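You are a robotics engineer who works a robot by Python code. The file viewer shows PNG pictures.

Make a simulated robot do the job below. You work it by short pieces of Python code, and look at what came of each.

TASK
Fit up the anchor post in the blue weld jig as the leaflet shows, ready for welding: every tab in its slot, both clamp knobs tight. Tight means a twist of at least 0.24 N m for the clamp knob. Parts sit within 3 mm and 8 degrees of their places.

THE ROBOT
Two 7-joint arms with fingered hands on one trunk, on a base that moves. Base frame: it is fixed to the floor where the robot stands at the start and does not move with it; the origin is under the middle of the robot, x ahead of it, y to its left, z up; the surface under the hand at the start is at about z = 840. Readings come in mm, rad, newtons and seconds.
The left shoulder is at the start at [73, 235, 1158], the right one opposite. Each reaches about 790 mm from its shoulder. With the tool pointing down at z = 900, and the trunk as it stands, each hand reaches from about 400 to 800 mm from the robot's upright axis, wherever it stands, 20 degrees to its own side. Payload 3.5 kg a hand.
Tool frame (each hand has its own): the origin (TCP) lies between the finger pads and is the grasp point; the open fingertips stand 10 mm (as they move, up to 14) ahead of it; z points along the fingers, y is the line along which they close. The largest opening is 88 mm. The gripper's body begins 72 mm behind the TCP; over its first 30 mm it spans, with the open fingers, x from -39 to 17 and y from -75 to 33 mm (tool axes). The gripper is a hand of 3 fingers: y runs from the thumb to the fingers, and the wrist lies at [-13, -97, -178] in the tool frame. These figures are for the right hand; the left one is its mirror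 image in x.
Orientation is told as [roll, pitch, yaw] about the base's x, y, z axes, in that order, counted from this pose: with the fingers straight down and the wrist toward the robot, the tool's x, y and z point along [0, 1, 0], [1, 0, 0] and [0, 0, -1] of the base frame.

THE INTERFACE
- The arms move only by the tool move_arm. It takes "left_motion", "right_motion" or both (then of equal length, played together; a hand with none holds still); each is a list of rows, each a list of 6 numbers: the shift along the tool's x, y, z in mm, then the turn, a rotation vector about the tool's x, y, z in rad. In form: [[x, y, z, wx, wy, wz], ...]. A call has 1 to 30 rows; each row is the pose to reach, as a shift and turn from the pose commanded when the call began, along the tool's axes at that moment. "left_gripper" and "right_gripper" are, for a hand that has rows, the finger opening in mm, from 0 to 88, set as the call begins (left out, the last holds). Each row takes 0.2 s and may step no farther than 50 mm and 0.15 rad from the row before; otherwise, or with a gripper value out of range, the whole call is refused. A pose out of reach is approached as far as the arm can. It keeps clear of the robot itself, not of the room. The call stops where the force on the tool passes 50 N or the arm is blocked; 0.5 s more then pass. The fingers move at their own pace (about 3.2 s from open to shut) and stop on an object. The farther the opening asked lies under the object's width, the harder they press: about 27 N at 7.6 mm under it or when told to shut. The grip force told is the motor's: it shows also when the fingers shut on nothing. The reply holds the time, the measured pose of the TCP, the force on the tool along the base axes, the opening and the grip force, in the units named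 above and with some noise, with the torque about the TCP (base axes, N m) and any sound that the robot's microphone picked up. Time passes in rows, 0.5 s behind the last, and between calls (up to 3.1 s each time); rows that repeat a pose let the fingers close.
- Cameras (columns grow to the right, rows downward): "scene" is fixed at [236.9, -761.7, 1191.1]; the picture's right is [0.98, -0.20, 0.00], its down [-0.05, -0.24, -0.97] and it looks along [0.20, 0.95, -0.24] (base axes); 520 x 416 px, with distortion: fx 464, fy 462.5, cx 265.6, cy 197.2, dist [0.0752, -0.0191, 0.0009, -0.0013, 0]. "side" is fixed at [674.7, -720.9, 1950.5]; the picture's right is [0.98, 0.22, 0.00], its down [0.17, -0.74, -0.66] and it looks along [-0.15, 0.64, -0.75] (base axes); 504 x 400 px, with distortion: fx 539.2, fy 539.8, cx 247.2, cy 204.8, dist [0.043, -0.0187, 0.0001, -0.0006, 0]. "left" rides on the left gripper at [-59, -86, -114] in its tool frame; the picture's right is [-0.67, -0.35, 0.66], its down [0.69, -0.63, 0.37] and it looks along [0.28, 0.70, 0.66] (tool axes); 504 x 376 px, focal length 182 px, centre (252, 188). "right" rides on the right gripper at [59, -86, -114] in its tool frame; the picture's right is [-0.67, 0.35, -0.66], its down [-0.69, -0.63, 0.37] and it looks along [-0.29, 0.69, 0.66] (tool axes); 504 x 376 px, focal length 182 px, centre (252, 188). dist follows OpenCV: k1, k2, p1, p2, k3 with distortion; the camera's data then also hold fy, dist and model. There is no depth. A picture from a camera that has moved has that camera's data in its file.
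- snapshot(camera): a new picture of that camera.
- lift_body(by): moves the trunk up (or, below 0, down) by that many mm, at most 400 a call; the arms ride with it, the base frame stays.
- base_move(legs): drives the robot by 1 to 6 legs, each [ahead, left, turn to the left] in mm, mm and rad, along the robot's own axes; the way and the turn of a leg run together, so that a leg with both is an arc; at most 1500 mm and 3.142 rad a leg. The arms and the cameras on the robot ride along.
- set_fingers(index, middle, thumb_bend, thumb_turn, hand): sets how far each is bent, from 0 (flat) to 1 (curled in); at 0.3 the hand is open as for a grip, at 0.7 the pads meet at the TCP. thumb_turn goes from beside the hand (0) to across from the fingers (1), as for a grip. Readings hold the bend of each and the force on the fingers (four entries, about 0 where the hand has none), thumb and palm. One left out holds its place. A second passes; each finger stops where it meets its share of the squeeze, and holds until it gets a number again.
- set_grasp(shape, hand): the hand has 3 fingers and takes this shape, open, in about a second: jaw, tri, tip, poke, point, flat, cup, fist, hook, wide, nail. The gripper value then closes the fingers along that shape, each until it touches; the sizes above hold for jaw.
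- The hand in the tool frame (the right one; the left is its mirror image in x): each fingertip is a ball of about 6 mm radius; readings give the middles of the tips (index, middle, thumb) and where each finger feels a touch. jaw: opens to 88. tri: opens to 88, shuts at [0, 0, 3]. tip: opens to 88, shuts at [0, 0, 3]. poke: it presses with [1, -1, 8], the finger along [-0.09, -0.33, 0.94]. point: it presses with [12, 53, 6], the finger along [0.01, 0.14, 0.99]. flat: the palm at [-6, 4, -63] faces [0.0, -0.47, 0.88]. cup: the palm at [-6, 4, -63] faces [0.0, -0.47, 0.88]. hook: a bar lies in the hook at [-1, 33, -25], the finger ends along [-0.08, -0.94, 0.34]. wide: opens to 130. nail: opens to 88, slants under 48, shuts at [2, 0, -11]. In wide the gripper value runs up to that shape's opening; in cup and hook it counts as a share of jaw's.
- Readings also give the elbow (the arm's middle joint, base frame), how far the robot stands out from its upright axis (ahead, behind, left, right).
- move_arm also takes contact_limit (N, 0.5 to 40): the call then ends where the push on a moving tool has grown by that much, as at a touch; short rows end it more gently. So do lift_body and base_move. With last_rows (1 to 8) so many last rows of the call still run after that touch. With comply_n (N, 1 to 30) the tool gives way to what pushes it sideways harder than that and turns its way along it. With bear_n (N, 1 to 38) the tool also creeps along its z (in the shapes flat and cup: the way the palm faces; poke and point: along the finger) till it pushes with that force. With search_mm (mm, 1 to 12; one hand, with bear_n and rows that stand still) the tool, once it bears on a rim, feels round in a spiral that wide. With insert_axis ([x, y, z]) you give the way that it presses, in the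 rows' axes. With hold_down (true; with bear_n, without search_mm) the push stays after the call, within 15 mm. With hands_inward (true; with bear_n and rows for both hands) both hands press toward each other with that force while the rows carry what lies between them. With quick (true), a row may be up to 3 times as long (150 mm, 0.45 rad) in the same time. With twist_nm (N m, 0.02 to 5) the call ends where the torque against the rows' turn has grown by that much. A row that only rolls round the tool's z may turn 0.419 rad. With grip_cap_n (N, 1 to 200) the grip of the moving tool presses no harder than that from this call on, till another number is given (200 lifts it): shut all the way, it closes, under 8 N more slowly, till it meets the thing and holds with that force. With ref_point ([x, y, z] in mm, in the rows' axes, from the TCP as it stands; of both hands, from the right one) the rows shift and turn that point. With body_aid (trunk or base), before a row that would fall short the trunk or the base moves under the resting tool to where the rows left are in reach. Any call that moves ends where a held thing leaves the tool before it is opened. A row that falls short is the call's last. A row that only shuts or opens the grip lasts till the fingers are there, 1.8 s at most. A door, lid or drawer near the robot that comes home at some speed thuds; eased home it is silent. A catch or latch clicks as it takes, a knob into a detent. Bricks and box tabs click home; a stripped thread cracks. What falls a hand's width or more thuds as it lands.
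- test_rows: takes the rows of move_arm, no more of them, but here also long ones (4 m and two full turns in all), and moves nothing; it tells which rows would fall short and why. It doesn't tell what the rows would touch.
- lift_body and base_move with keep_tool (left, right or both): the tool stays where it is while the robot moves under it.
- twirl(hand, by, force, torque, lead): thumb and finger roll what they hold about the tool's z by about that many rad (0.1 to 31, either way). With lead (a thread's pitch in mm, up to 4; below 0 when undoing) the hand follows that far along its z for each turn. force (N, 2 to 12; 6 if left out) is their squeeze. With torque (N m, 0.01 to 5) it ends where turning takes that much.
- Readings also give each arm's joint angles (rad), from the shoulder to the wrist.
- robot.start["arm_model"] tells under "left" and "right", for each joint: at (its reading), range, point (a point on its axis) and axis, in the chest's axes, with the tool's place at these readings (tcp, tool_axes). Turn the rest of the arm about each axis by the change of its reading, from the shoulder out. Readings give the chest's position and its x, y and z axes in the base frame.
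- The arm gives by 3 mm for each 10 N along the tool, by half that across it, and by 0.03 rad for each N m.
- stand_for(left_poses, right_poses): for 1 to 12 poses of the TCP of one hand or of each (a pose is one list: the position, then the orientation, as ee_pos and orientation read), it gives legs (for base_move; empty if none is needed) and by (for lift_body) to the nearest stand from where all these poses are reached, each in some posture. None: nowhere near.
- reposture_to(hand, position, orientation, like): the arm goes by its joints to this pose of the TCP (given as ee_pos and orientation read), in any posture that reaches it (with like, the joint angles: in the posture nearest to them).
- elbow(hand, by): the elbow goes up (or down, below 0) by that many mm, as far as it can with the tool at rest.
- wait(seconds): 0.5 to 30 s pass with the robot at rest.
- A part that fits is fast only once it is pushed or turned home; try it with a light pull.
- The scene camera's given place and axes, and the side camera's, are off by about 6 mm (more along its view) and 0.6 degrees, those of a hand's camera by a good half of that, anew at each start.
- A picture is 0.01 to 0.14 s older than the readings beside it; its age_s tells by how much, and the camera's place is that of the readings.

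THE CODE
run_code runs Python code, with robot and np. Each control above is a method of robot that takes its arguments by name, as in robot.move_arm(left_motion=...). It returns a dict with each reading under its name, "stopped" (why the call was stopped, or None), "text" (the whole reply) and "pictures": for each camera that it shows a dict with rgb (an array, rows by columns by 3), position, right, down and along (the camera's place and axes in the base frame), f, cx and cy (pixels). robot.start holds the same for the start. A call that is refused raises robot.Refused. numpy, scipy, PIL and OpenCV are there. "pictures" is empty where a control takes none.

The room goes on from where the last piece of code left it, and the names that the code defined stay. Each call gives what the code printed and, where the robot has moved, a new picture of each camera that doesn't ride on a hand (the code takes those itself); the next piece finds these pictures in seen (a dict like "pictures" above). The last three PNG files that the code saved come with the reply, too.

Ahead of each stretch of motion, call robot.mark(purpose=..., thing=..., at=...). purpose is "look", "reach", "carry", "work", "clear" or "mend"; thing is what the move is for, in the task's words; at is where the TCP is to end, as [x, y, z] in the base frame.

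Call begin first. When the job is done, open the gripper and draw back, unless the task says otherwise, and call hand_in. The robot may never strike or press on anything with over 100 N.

Request:
begin()

```text
The code runs in /workdir/runs/start0.
t: 0.0
left_ee_pos: [509.9, 270.0, 1149.2]
left_orientation: [-0.001, 0.0, 0.001]
left_force: [-0.4, -0.2, -0.5]
left_torque: [0.0, 0.02, 0.01]
left_opening: 87.6
left_grasp_force: 0.0
left_shape: jaw
left_bend: [0.3, 0.3, 0.3, 0.97]
left_finger forces: [0.1, 0.1, 0.0, 0.0, 0.1, 0.0]
left_fingertips: [[-5.2, 49.4, 2.7], [8.4, 50.2, 2.6], [0.3, -49.5, 1.1]]
left_joint angles: [1.428, 1.389, -0.693, 1.941, 1.981, -1.904, 1.482]
left_elbow: [240.7, 482.7, 1211.8]
right_ee_pos: [413.1, -201.4, 1185.8]
right_orientation: [0.0, 0.003, 0.0]
right_force: [-0.3, 0.5, 0.0]
right_torque: [0.02, 0.01, 0.0]
right_opening: 87.3
right_grasp_force: 0.2
right_shape: jaw
right_bend: [0.3, 0.3, 0.3, 0.97]
right_finger forces: [0.0, 0.0, 0.0, 0.1, 0.0, 0.0]
right_fingertips: [[5.2, 49.5, 1.9], [-8.2, 49.4, 3.3], [0.2, -49.8, 1.2]]
right_joint angles: [1.831, 1.459, -0.923, 2.225, -2.201, 1.995, -2.581]
right_elbow: [222.7, -475.4, 1279.0]
trunk travel left (down, up): [-226.0, 228.0]
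robot x, y, heading: [1.4, 0.5, 0.0]
stands out: [573.0, 230.0, 552.0, 535.0]
chest position: [15.3, 0.3, 1149.4]
chest axes: [[0.99, 0.0, -0.141], [0.0, 1.0, -0.0002], [0.141, 0.0002, 0.99]]
at 0 s; pictures: scene, side
```

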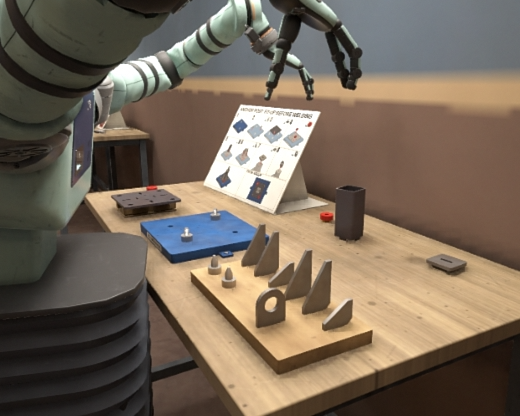

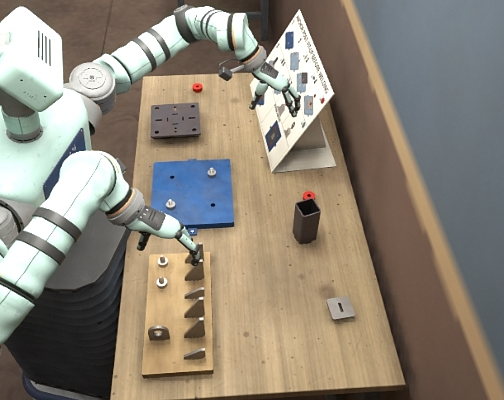

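```python
from PIL import Image
import cv2
print(robot.start.keys())
P={}
for c in ['left','right','scene','side']:
    r=robot.snapshot(camera=c)
    P[c]=r['pictures'][c]
    print(c,{k:v for k,v in P[c].items() if k!='rgb'})
def save(img,name,s=2,crop=None):
    if crop: img=img[crop[1]:crop[3],crop[0]:crop[2]]
    Image.fromarray(cv2.resize(img,None,fx=s,fy=s,interpolation=cv2.INTER_CUBIC)).save(name)
save(P['left']['rgb'],'l.png',2.5)
save(P['right']['rgb'],'r.png',2.5)
save(P['scene']['rgb'],'s.png',8,(195,95,330,220))
print(robot.start['arm_model'])
```

```text
dict_keys(['stopped', 'text', 't', 'left_ee_pos', 'left_orientation', 'left_force', 'left_torque', 'left_opening', 'left_grasp_force', 'left_shape', 'left_bend', 'left_finger forces', 'left_fingertips', 'left_joint angles', 'left_elbow', 'right_ee_pos', 'right_orientation', 'right_force', 'right_torque', 'right_opening', 'right_grasp_force', 'right_shape', 'right_bend', 'right_finger forces', 'right_fingertips', 'right_joint angles', 'right_elbow', 'trunk travel left (down, up)', 'robot x, y, heading', 'stands out', 'chest position', 'chest axes', 'pictures', 'arm_model'])
left {'position': array([ 422.9,  211.2, 1263.6]), 'right': array([-0.3486, -0.6697, -0.6558]), 'down': array([-0.6301,  0.6854, -0.365 ]), 'along': array([ 0.6938,  0.286 , -0.6609]), 'f': 182.0, 'cx': 252.0, 'cy': 188.0, 'age_s': 0.037}
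right {'position': array([ 327.4, -142.7, 1301. ]), 'right': array([ 0.3475, -0.671 ,  0.655 ]), 'down': array([-0.6302, -0.6844, -0.3667]), 'along': array([ 0.6943, -0.2853, -0.6607]), 'f': 182.0, 'cx': 252.0, 'cy': 188.0, 'age_s': 0.048}
scene {'position': array([ 236.9, -761.7, 1191.1]), 'right': array([ 0.9795, -0.2012,  0.    ]), 'down': array([-0.0485, -0.2359, -0.9706]), 'along': array([ 0.1953,  0.9507, -0.2408]), 'f': 464.0, 'cx': 265.6, 'cy': 197.2, 'fy': 462.5, 'dist': array([ 0.0752, -0.0191,  0.0009, -0.0013,  0.    ]), 'model': 'radial', 'age_s': 0.114}
side {'position': array([ 674.7, -720.9, 1950.5]), 'right': array([0.9751, 0.222 , 0.    ]), 'down': array([ 0.1675, -0.7357, -0.6563]), 'along': array([-0.1457,  0.6399, -0.7545]), 'f': 539.2, 'cx': 247.2, 'cy': 204.8, 'fy': 539.8, 'dist': array([ 0.043 , -0.0187,  0.0001, -0.0006,  0.    ]), 'model': 'radial', 'age_s': 0.068}
{'left': {'at': [1.42716, 1.38911, -0.6929, 1.94011, 1.98182, -1.90346, 1.48248], 'range': [[-1.15192, 2.96706], [-0.40143, 2.56563], [-2.56563, 2.56563], [0.03491, 2.51327], [-2.86234, 2.86234], [-2.86234, 2.86234], [-3.00197, 3.00197]], 'point': [[36.6, 172.8, 0.9], [56.2, 235.1, 17.3], [97.6, 313.4, 35.3], [213.5, 482.0, 93.8], [274.7, 430.4, 146.6], [363.8, 281.9, 234.8], [402.9, 281.9, 196.1]], 'axis': [[0.0009, -0.9553, -0.2957], [0.1405, -0.2926, 0.9458], [-0.458, -0.8662, -0.2], [0.5856, -0.1247, -0.801], [-0.4584, 0.764, -0.4541], [-0.9626, -0.0773, -0.2598], [-0.7097, -0.0003, 0.7045]], 'slides': [False, False, False, False, False, False, False], 'tcp': [485.1, 269.2, 72.7], 'tool_axes': [[-0.0009, 1.0, -0.0005], [0.9898, 0.0009, 0.1429], [0.1429, -0.0003, -0.9897]]}, 'right': {'at': [1.83172, 1.45927, -0.92293, 2.22547, -2.20086, 1.99578, -2.58221], 'range': [[-1.15192, 2.96706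], [-0.40143, 2.56563], [-2.56563, 2.56563], [0.03491, 2.51327], [-2.86234, 2.86234], [-2.86234, 2.86234], [-3.00197, 3.00197]], 'point': [[36.6, -173.2, 0.8], [55.8, -233.2, 24.8], [90.6, -309.6, 58.3], [187.7, -472.3, 154.9], [224.5, -396.6, 200.9], [263.4, -214.5, 256.5], [302.5, -214.4, 217.7]], 'axis': [[-0.0008, -0.9554, 0.2953], [0.2606, -0.2853, -0.9223], [0.3854, -0.8452, 0.3704], [-0.742, -0.0452, 0.6689], [0.2005, 0.9371, 0.2858], [0.0312, 0.734, -0.6785], [0.7098, 0.0001, -0.7044]], 'slides': [False, False, False, False, False, False, False], 'tcp': [384.7, -201.8, 94.3], 'tool_axes': [[-0.0001, 1.0, 0.0001], [0.9897, 0.0, 0.1429], [0.1429, 0.0001, -0.9897]]}}
at 0 s; pictures: l.png, r.png, s.png
```

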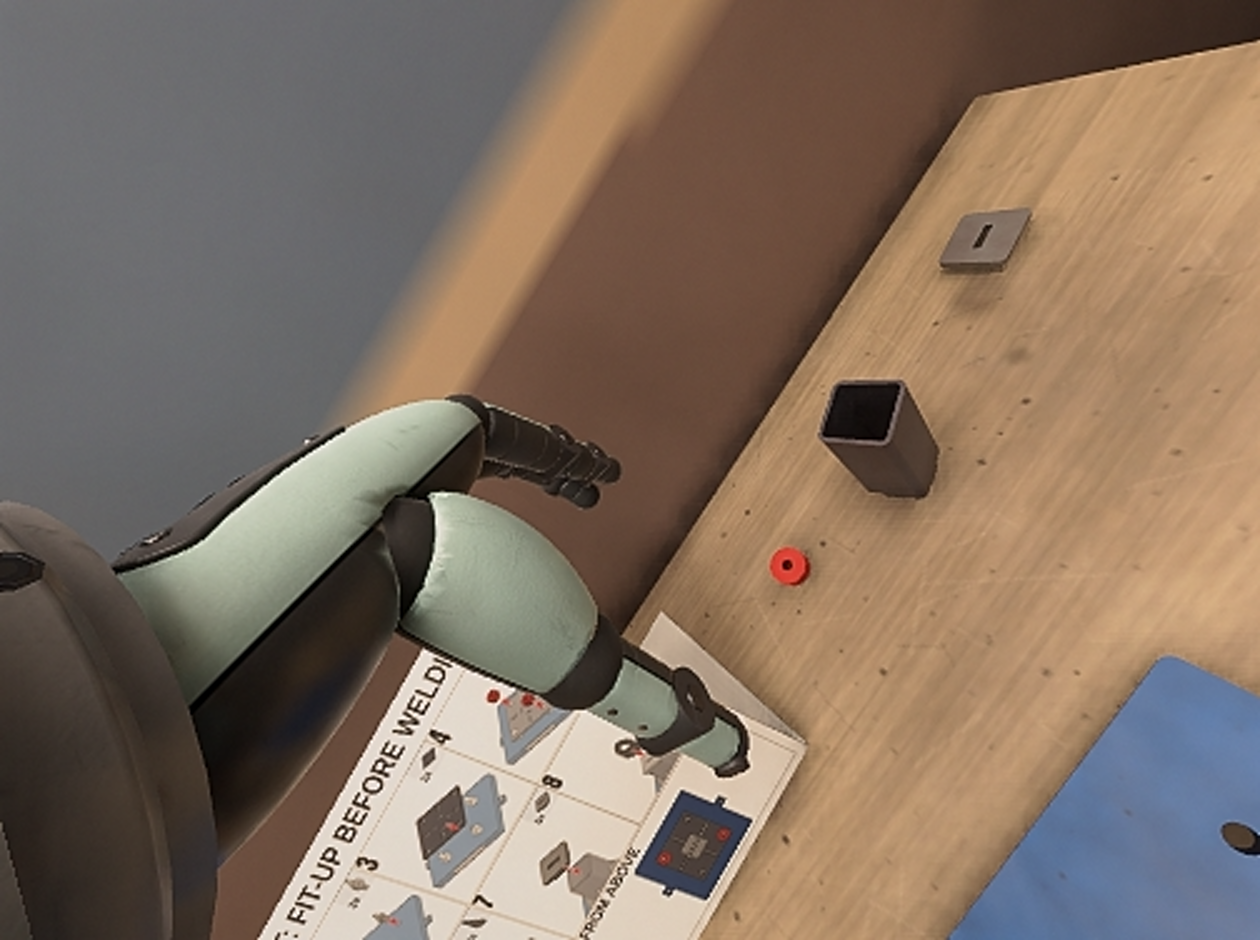

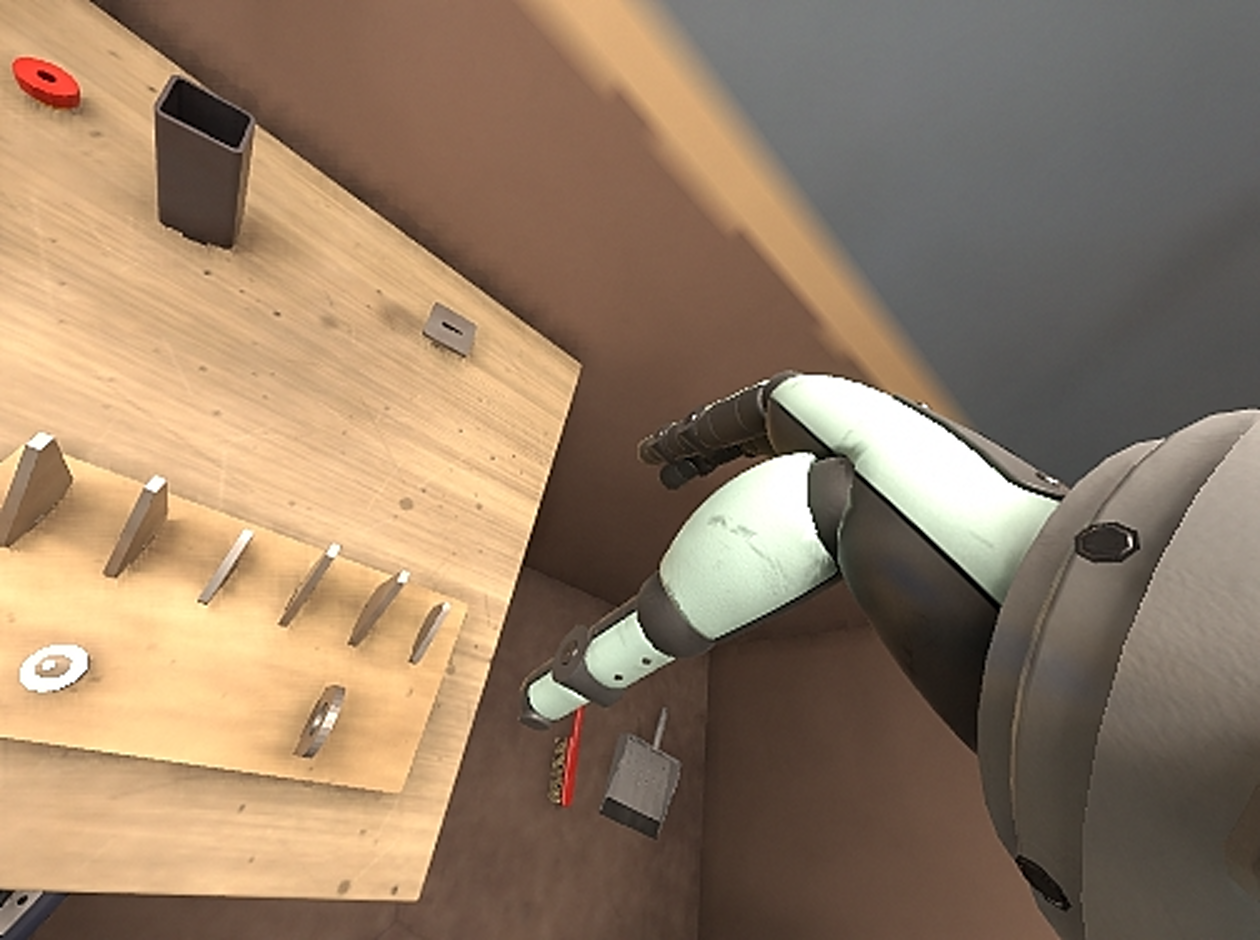

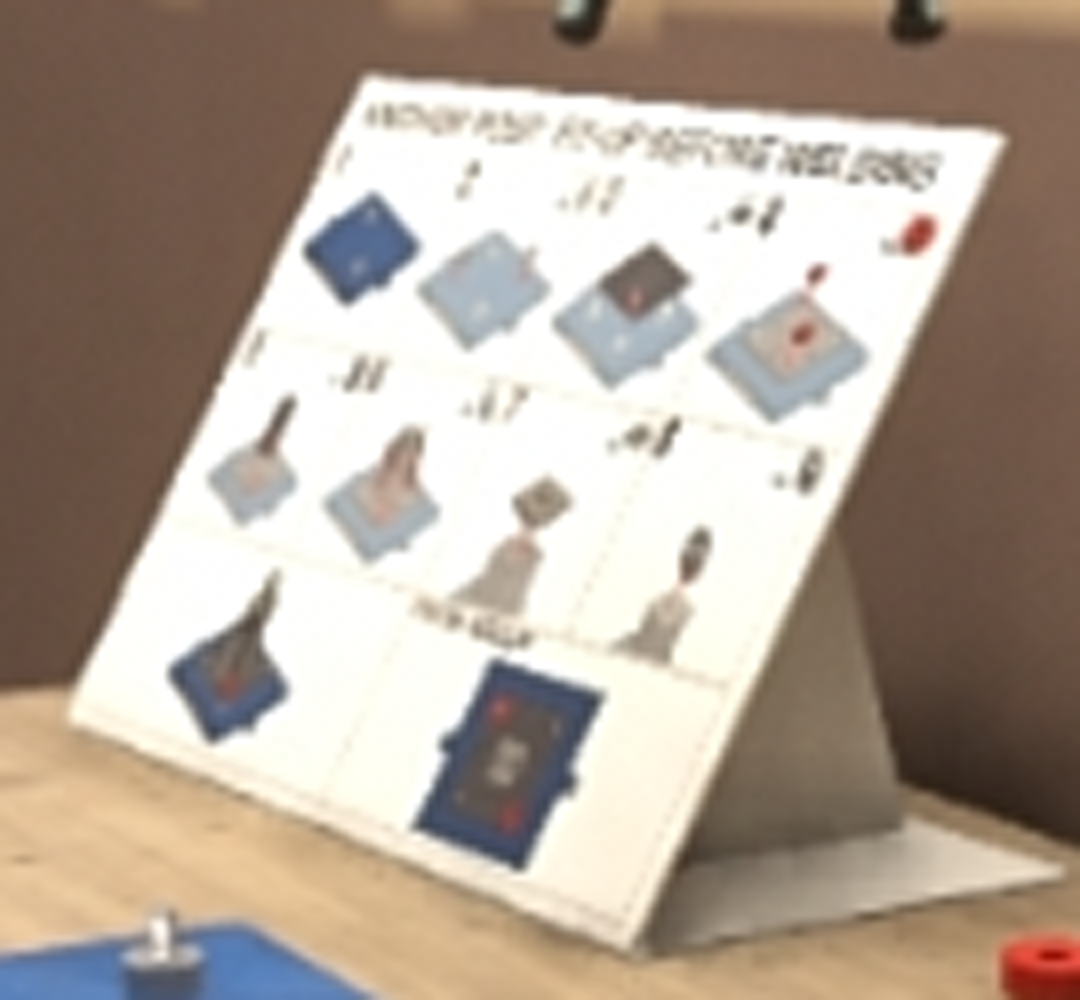

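```python
def avg(c,n=8):
    a=[]
    for i in range(n):
        p=robot.snapshot(camera=c)['pictures'][c]; a.append(p['rgb'].astype(float))
    p=dict(p); p['rgb']=np.mean(a,0).round().astype(np.uint8); return p
for c in P: P[c]=avg(c)
P0=dict(P)
save(P['side']['rgb'],'a.png',7,(130,70,280,250))
save(P['side']['rgb'],'b.png',6,(130,180,370,390))
save(P['scene']['rgb'],'c.png',5,(100,170,390,380))
```

```text
at 0 s; pictures: a.png, b.png, c.png
```

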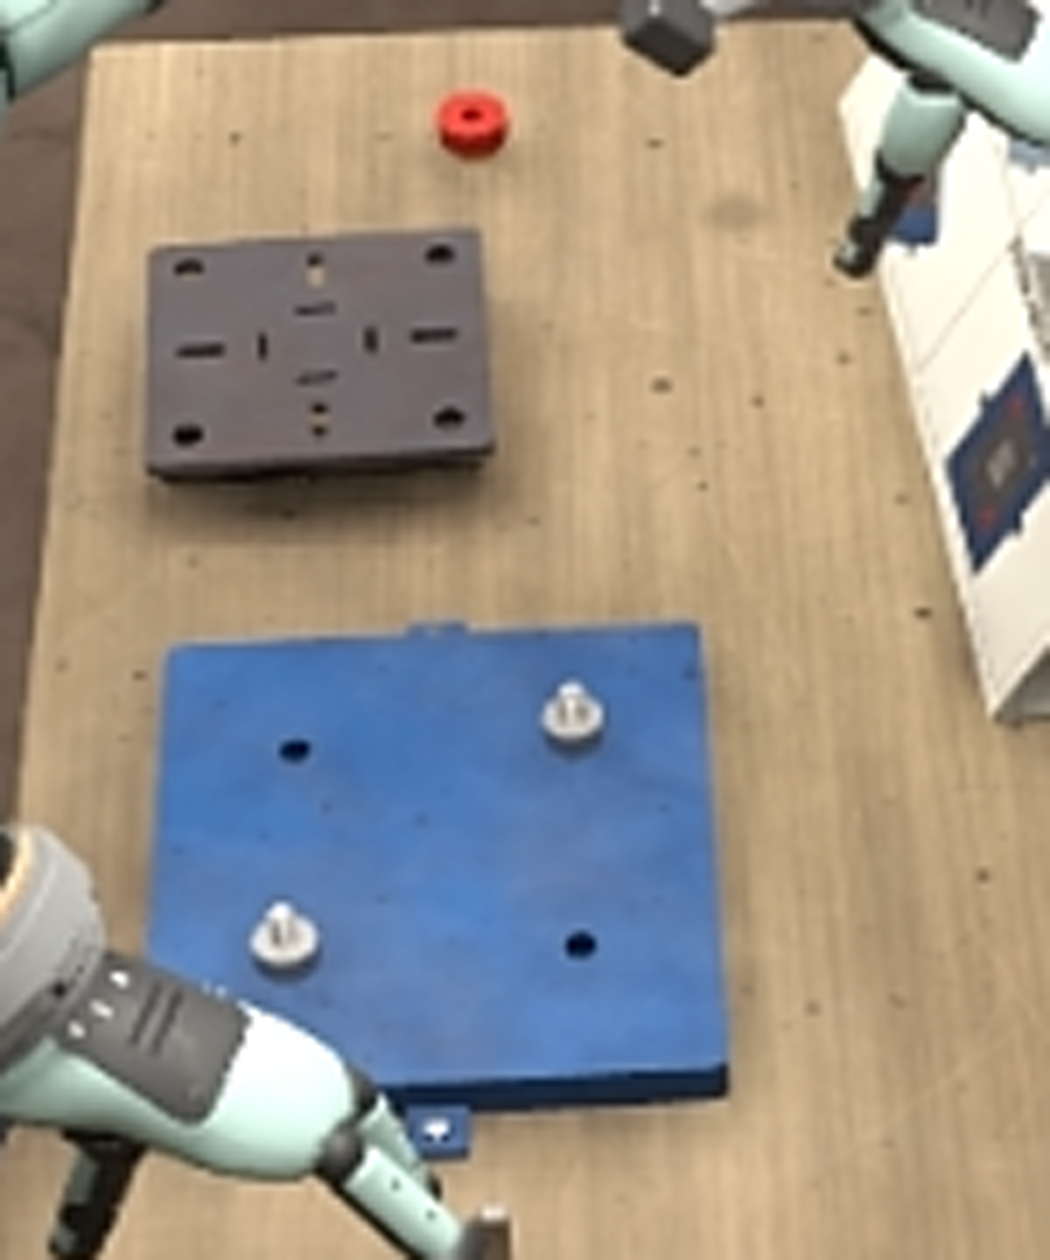

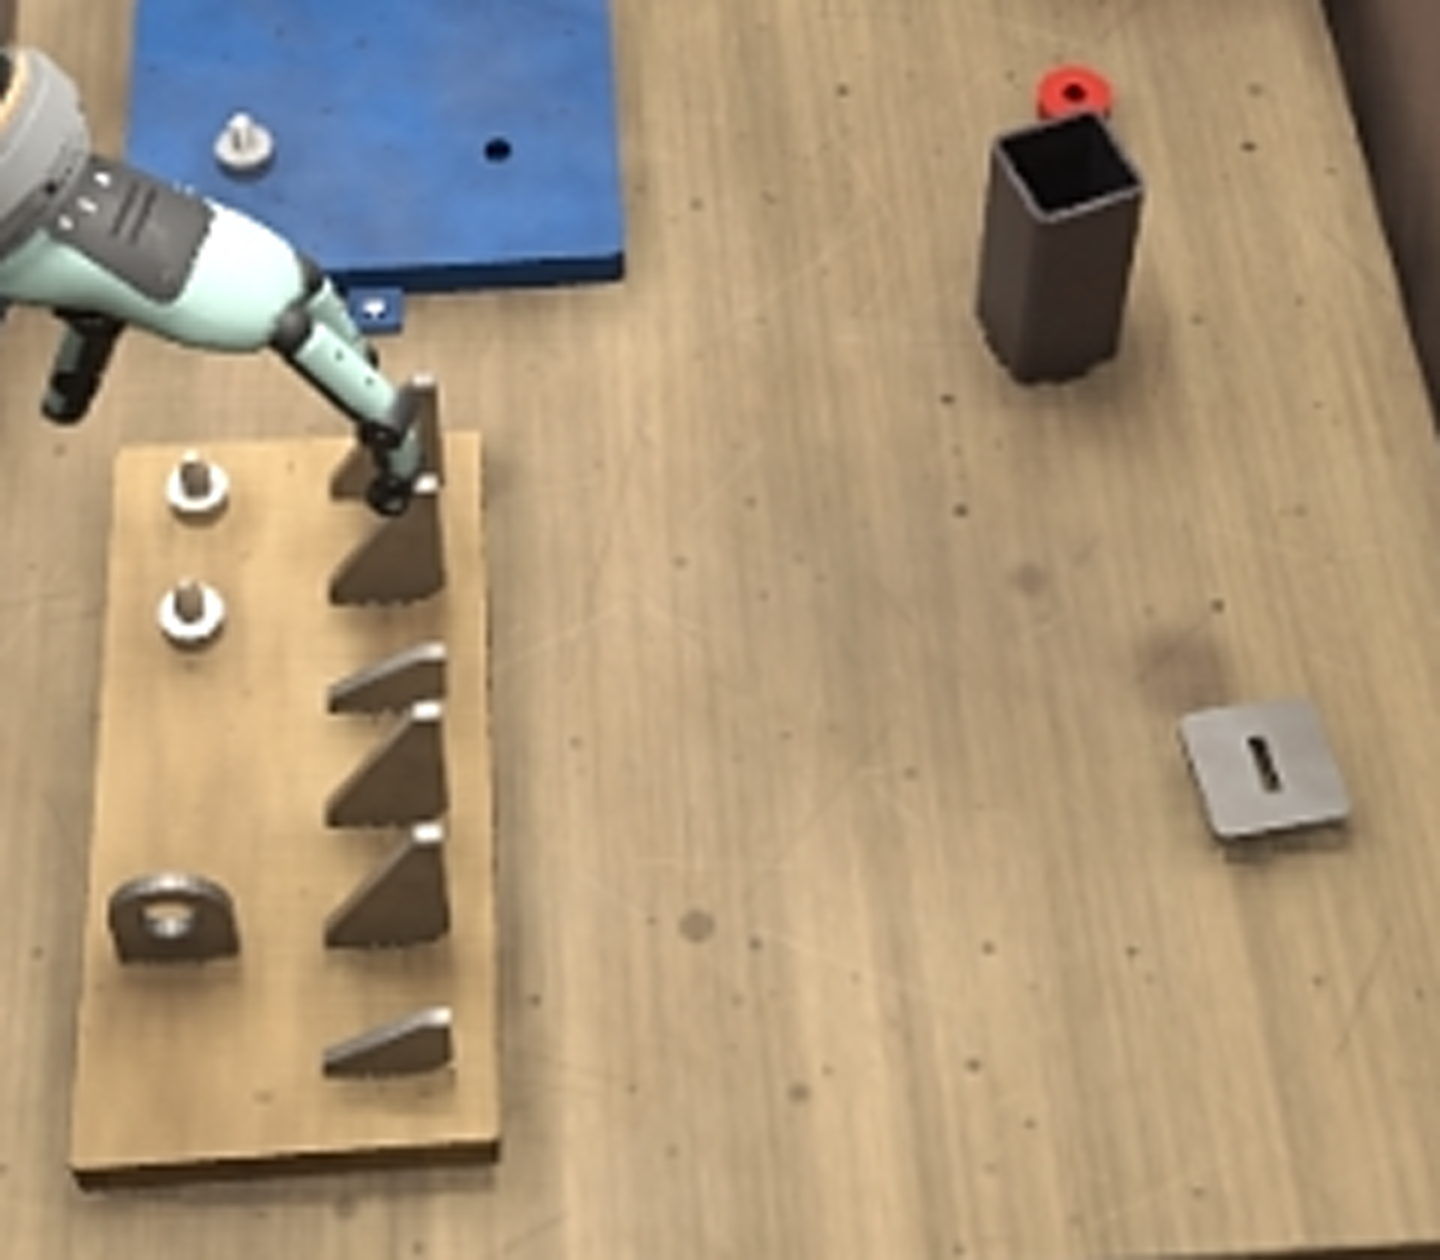

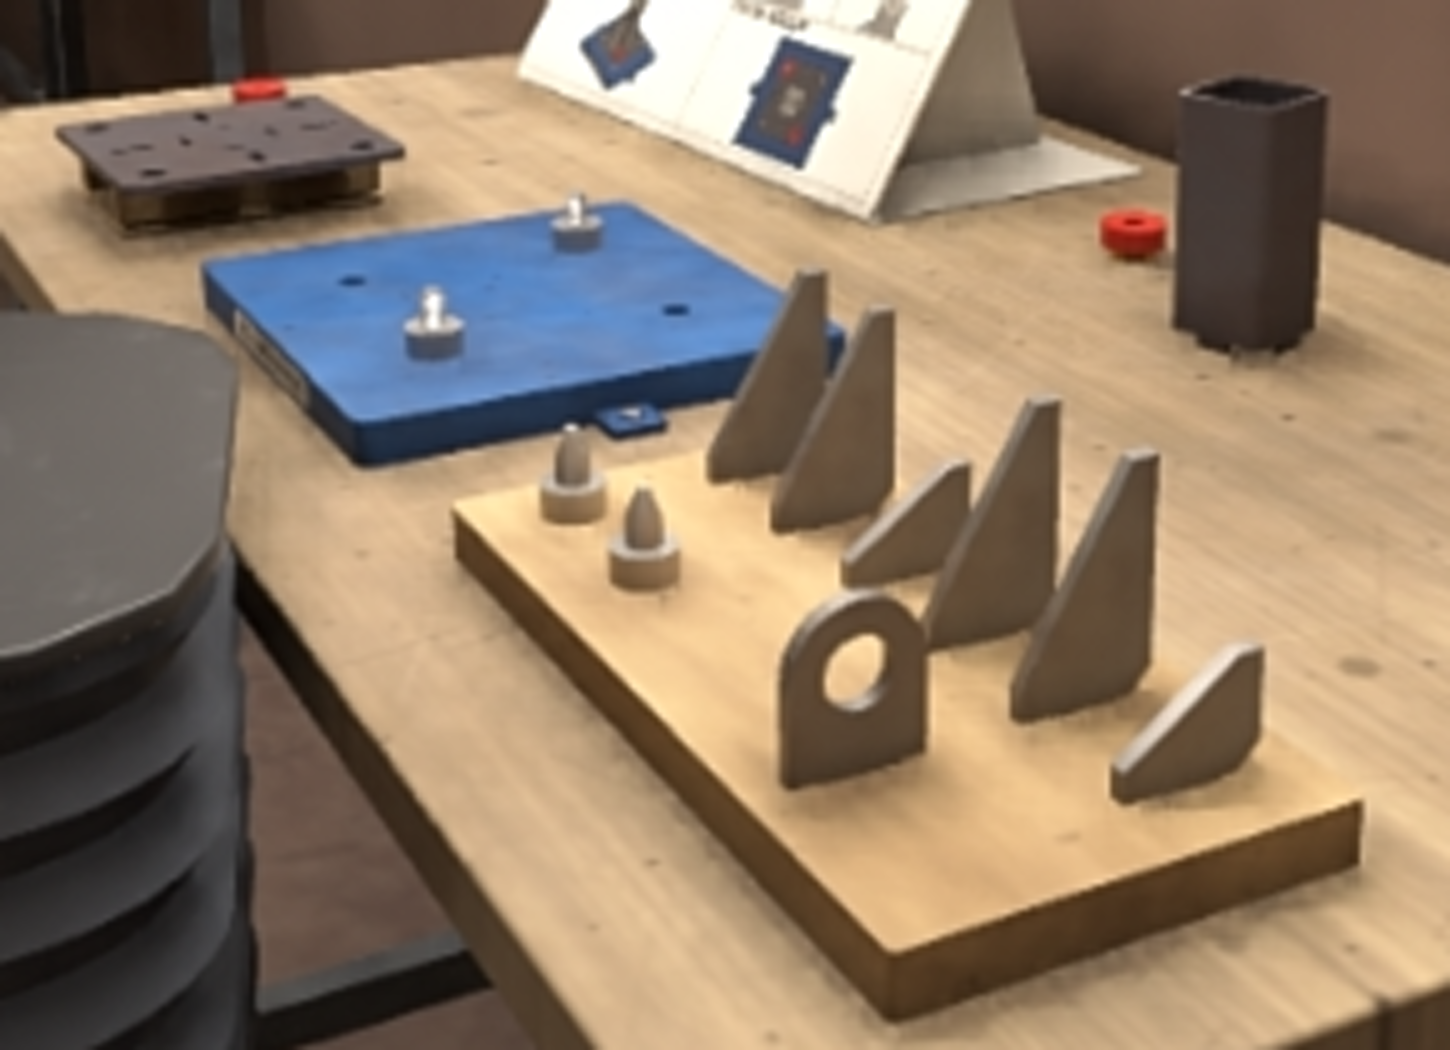

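```python
from scipy.spatial.transform import Rotation as Rot, Slerp
from scipy.optimize import least_squares
np.set_printoptions(precision=2,suppress=True,linewidth=160)
def camR(p): 
    R=np.array([p['right'],p['down'],p['along']],float)
    u,s,vt=np.linalg.svd(R); return u@vt
def camK(p): return np.array([[p['f'],0,p['cx']],[0,p.get('fy',p['f']),p['cy']],[0,0,1]],float)
def camD(p): return np.array(p.get('dist',np.zeros(5)),float)
def proj(p,X):
    X=np.array(X,float); sh=X.shape
    Xc=(X.reshape(-1,3)-p['position'])@camR(p).T
    x=Xc[:,0]/Xc[:,2]; y=Xc[:,1]/Xc[:,2]
    k1,k2,p1,p2,k3=camD(p); r2=x*x+y*y; g=1+k1*r2+k2*r2**2+k3*r2**3
    xd=x*g+2*p1*x*y+p2*(r2+2*x*x); yd=y*g+p1*(r2+2*y*y)+2*p2*x*y
    K=camK(p)
    return np.stack([K[0,0]*xd+K[0,2],K[1,1]*yd+K[1,2]],-1).reshape(sh[:-1]+(2,))
def ray(p,uv):
    n=cv2.undistortPoints(np.array([[uv]],float),camK(p),camD(p))[0,0]
    d=camR(p).T@np.array([n[0],n[1],1]); return d/np.linalg.norm(d)
def onz(p,uv,z):
    d=ray(p,uv); return p['position']+d*(z-p['position'][2])/d[2]
def tri(obs):
    A=np.zeros((3,3));b=np.zeros(3)
    for p,uv in obs:
        d=ray(p,uv);M=np.eye(3)-np.outer(d,d);A+=M;b+=M@p['position']
    X=np.linalg.solve(A,b)
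    return X,[np.round(proj(p,X)-uv,1) for p,uv in obs]
def px(uv,s,o): return np.array([(uv[0]+.5)/s-.5+o[0],(uv[1]+.5)/s-.5+o[1]])
A_=lambda u,v:px((u,v),7,(130,70)); B_=lambda u,v:px((u,v),6,(130,180)); C_=lambda u,v:px((u,v),5,(100,170))
pts={'holeNL':(A_(294,749),C_(352,281)),'holeFR':(A_(580,944),C_(676,310)),
'studFL':(A_(572,690),C_(576,195)),'studNR':(A_(282,910),C_(432,289)),
'jigNL':(A_(168,648),C_(203,263)),'jigFL':(A_(698,623),C_(630,201)),'jigFR':(A_(728,1064),C_(848,334)),
'knobL':(A_(472,115),C_(259,81)),'knobR':(B_(1074,92),C_(1134,220)),
'pin1':(B_(192,458),C_(571,426)),'pin2':(B_(187,583),C_(643,489)),
'g1':(B_(422,381),C_(811,271)),'g2':(B_(425,484),C_(877,309)),'g3':(B_(427,710),C_(1043,402)),'g4':(B_(428,832),C_(1140,454)),
's2':(B_(437,1015),C_(1246,648)),
'rackNR':(B_(72,1168),C_(892,953)),'rackFR':(B_(499,1138),C_(1362,800)),'rackNL':(B_(117,449),C_(453,503)),
'plNL':(A_(150,248),C_(54,129)),'plFL':(A_(481,229),C_(318,94)),'plFR':(A_(495,445),C_(408,149)),'plNR':(A_(146,464),C_(124,187)),
'tubeN':(B_(1042,220),C_(1272,110)),'tubeL':(B_(993,142),C_(1180,93)),'tubeR':(B_(1143,184),C_(1327,92)),'tubeF':(B_(1090,110),C_(1240,79)),
'lugbolt':(B_(373,307),C_(630,414))}
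for k,(a,b) in pts.items():
    print(k,*tri([(P0['side'],a),(P0['scene'],b)]))
```

```text
holeNL [233.86 247.34 877.34] [array([-2.1, -1.4]), array([2.8, 1.3])]
holeFR [369.64 175.86 876.75] [array([-2.4, -1.9]), array([3.4, 1.7])]
studFL [338.18 282.44 900.94] [array([-2.4, -1.8]), array([3.2, 1.6])]
studNR [265.9  143.75 903.68] [array([-2.2, -1.5]), array([3.1, 1.5])]
jigNL [167.67 288.82 877.94] [array([-1.8, -1.1]), array([2.5, 1.1])]
jigFL [371.08 353.78 876.96] [array([-2.2, -1.7]), array([2.8, 1.4])]
jigFR [436.9  134.32 874.53] [array([-2.6, -2.4]), array([3.9, 2.1])]
knobL [184.94 654.7  880.52] [array([-2.7, -1.8]), array([3.2, 1.5])]
knobR [610.56 271.26 874.72] [array([-3., -3.]), array([4.1, 2.2])]
pin1 [304.81 -34.31 908.75] [array([-2.3, -1.8]), array([3.7, 1.9])]
pin2 [321.72 -89.38 907.29] [array([-2.3, -1.9]), array([3.8, 2. ])]
g1 [392.7   -4.53 947.64] [array([-2.5, -2.2]), array([3.9, 2.1])]
g2 [406.62 -49.96 947.03] [array([-2.7, -2.5]), array([4.5, 2.4])]
g3 [ 435.2  -143.84  946.6 ] [array([-2.6, -2.7]), array([4.8, 2.6])]
g4 [ 449.23 -190.61  947.24] [array([-2.6, -3. ]), array([5.3, 2.9])]
s2 [ 463.69 -237.56  909.9 ] [array([-2.6, -3.4]), array([6. , 3.5])]
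rackNR [ 351.63 -306.49  879.89] [array([-2.4, -2.9]), array([5.9, 3.7])]
rackFR [ 489.6  -259.13  874.38] [array([-2.8, -4.2]), array([7.3, 4.4])]
rackNL [264.69 -18.12 878.94] [array([-1.8, -1.4]), array([2.9, 1.5])]
plNL [ 81.23 514.33 890.75] [array([-2. , -1.2]), array([2.5, 1.1])]
plFL [219.37 559.31 892.85] [array([-2.4, -1.6]), array([2.8, 1.4])]
plFR [265.22 423.45 891.92] [array([-2.4, -1.6]), array([3. , 1.4])]
plNR [128.06 377.52 892.14] [array([-2.1, -1.2]), array([2.7, 1.2])]
tubeN [613.86 116.76 965.86] [array([-3. , -3.2]), array([4.5, 2.3])]
tubeL [587.49 153.14 965.98] [array([-3.2, -3.2]), array([4.6, 2.3])]
tubeR [650.36 144.87 965.55] [array([-3. , -3.2]), array([4.5, 2.2])]
tubeF [624.05 179.37 965.18] [array([-2.9, -2.9]), array([4.1, 2.1])]
lugbolt [338.7   87.12 865.  ] [array([-2.3, -1.9]), array([3.5, 1.8])]
at 0 s; pictures: none, as the robot has not moved
```

```python
R0=np.array([[0,1,0],[1,0,0],[0,0,-1]],float).T
def Rof(o): return Rot.from_euler('xyz',o).as_matrix()@R0
def oof(R): return Rot.from_matrix(R@R0.T).as_euler('xyz')
def tips(r,h): return np.array(r[h+'_ee_pos'])+np.array(r[h+'_fingertips'])@Rof(r[h+'_orientation']).T
def zoom(p,c,half,s,marks=None,lines=None,gamma=1.0):
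    hx,hy=(half,half) if np.isscalar(half) else half
    x0=int(round(c[0]-hx));y0=int(round(c[1]-hy))
    M=np.array([[s,0,(-x0+.5)*s-.5],[0,s,(-y0+.5)*s-.5]],float)
    im=cv2.warpAffine(p['rgb'],M,(int(2*hx*s),int(2*hy*s)),flags=cv2.INTER_CUBIC)
    if gamma!=1: im=(255*(im/255.)**gamma).astype(np.uint8)
    f=lambda uv:tuple(int(round(v*16)) for v in np.clip(M@np.array([uv[0],uv[1],1]),-1e4,1e4))
    for uv in (marks if marks is not None else []): cv2.circle(im,f(uv),3*16,(0,255,0),1,cv2.LINE_AA,4)
    for a,b in (lines if lines is not None else []): cv2.line(im,f(a),f(b),(0,255,0),1,cv2.LINE_AA,4)
    return im,(x0,y0)
S=robot.start
ims=[]
for c in ['scene','side']:
    row=[]
    for h in ['left','right']:
        uv=proj(P0[c],tips(S,h)); im,o=zoom(P0[c],(uv[0]+uv[2])/2,(45,25),8,uv); print(c,h,o,uv); row.append(im)
    ims.append(np.hstack(row))
Image.fromarray(np.vstack(ims)).save('a.png')
for h,n in [('left','b.png'),('right','c.png')]:
    X=[tri([(P0['side'],a),(P0['scene'],b)])[0] for a,b in pts.values()]
    uv=np.vstack([proj(P0[h],tips(S,h)),proj(P0[h],X)])
    im,o=zoom(P0[h],(252,188),(252,188),3,uv); Image.fromarray(im).save(n)
```

```text
scene left (247, 77) [[314.02 102.4 ]
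 [312.56 102.12]
 [270.64 102.  ]]
scene right (268, 63) [[351.35  87.87]
 [355.34  89.16]
 [274.75  87.48]]
side left (227, 82) [[292.96 111.33]
 [294.27 107.7 ]
 [251.9  103.37]]
side right (123, 222) [[195.62 251.48]
 [193.43 258.06]
 [140.75 243.32]]
at 0 s; pictures: a.png, b.png, c.png
```

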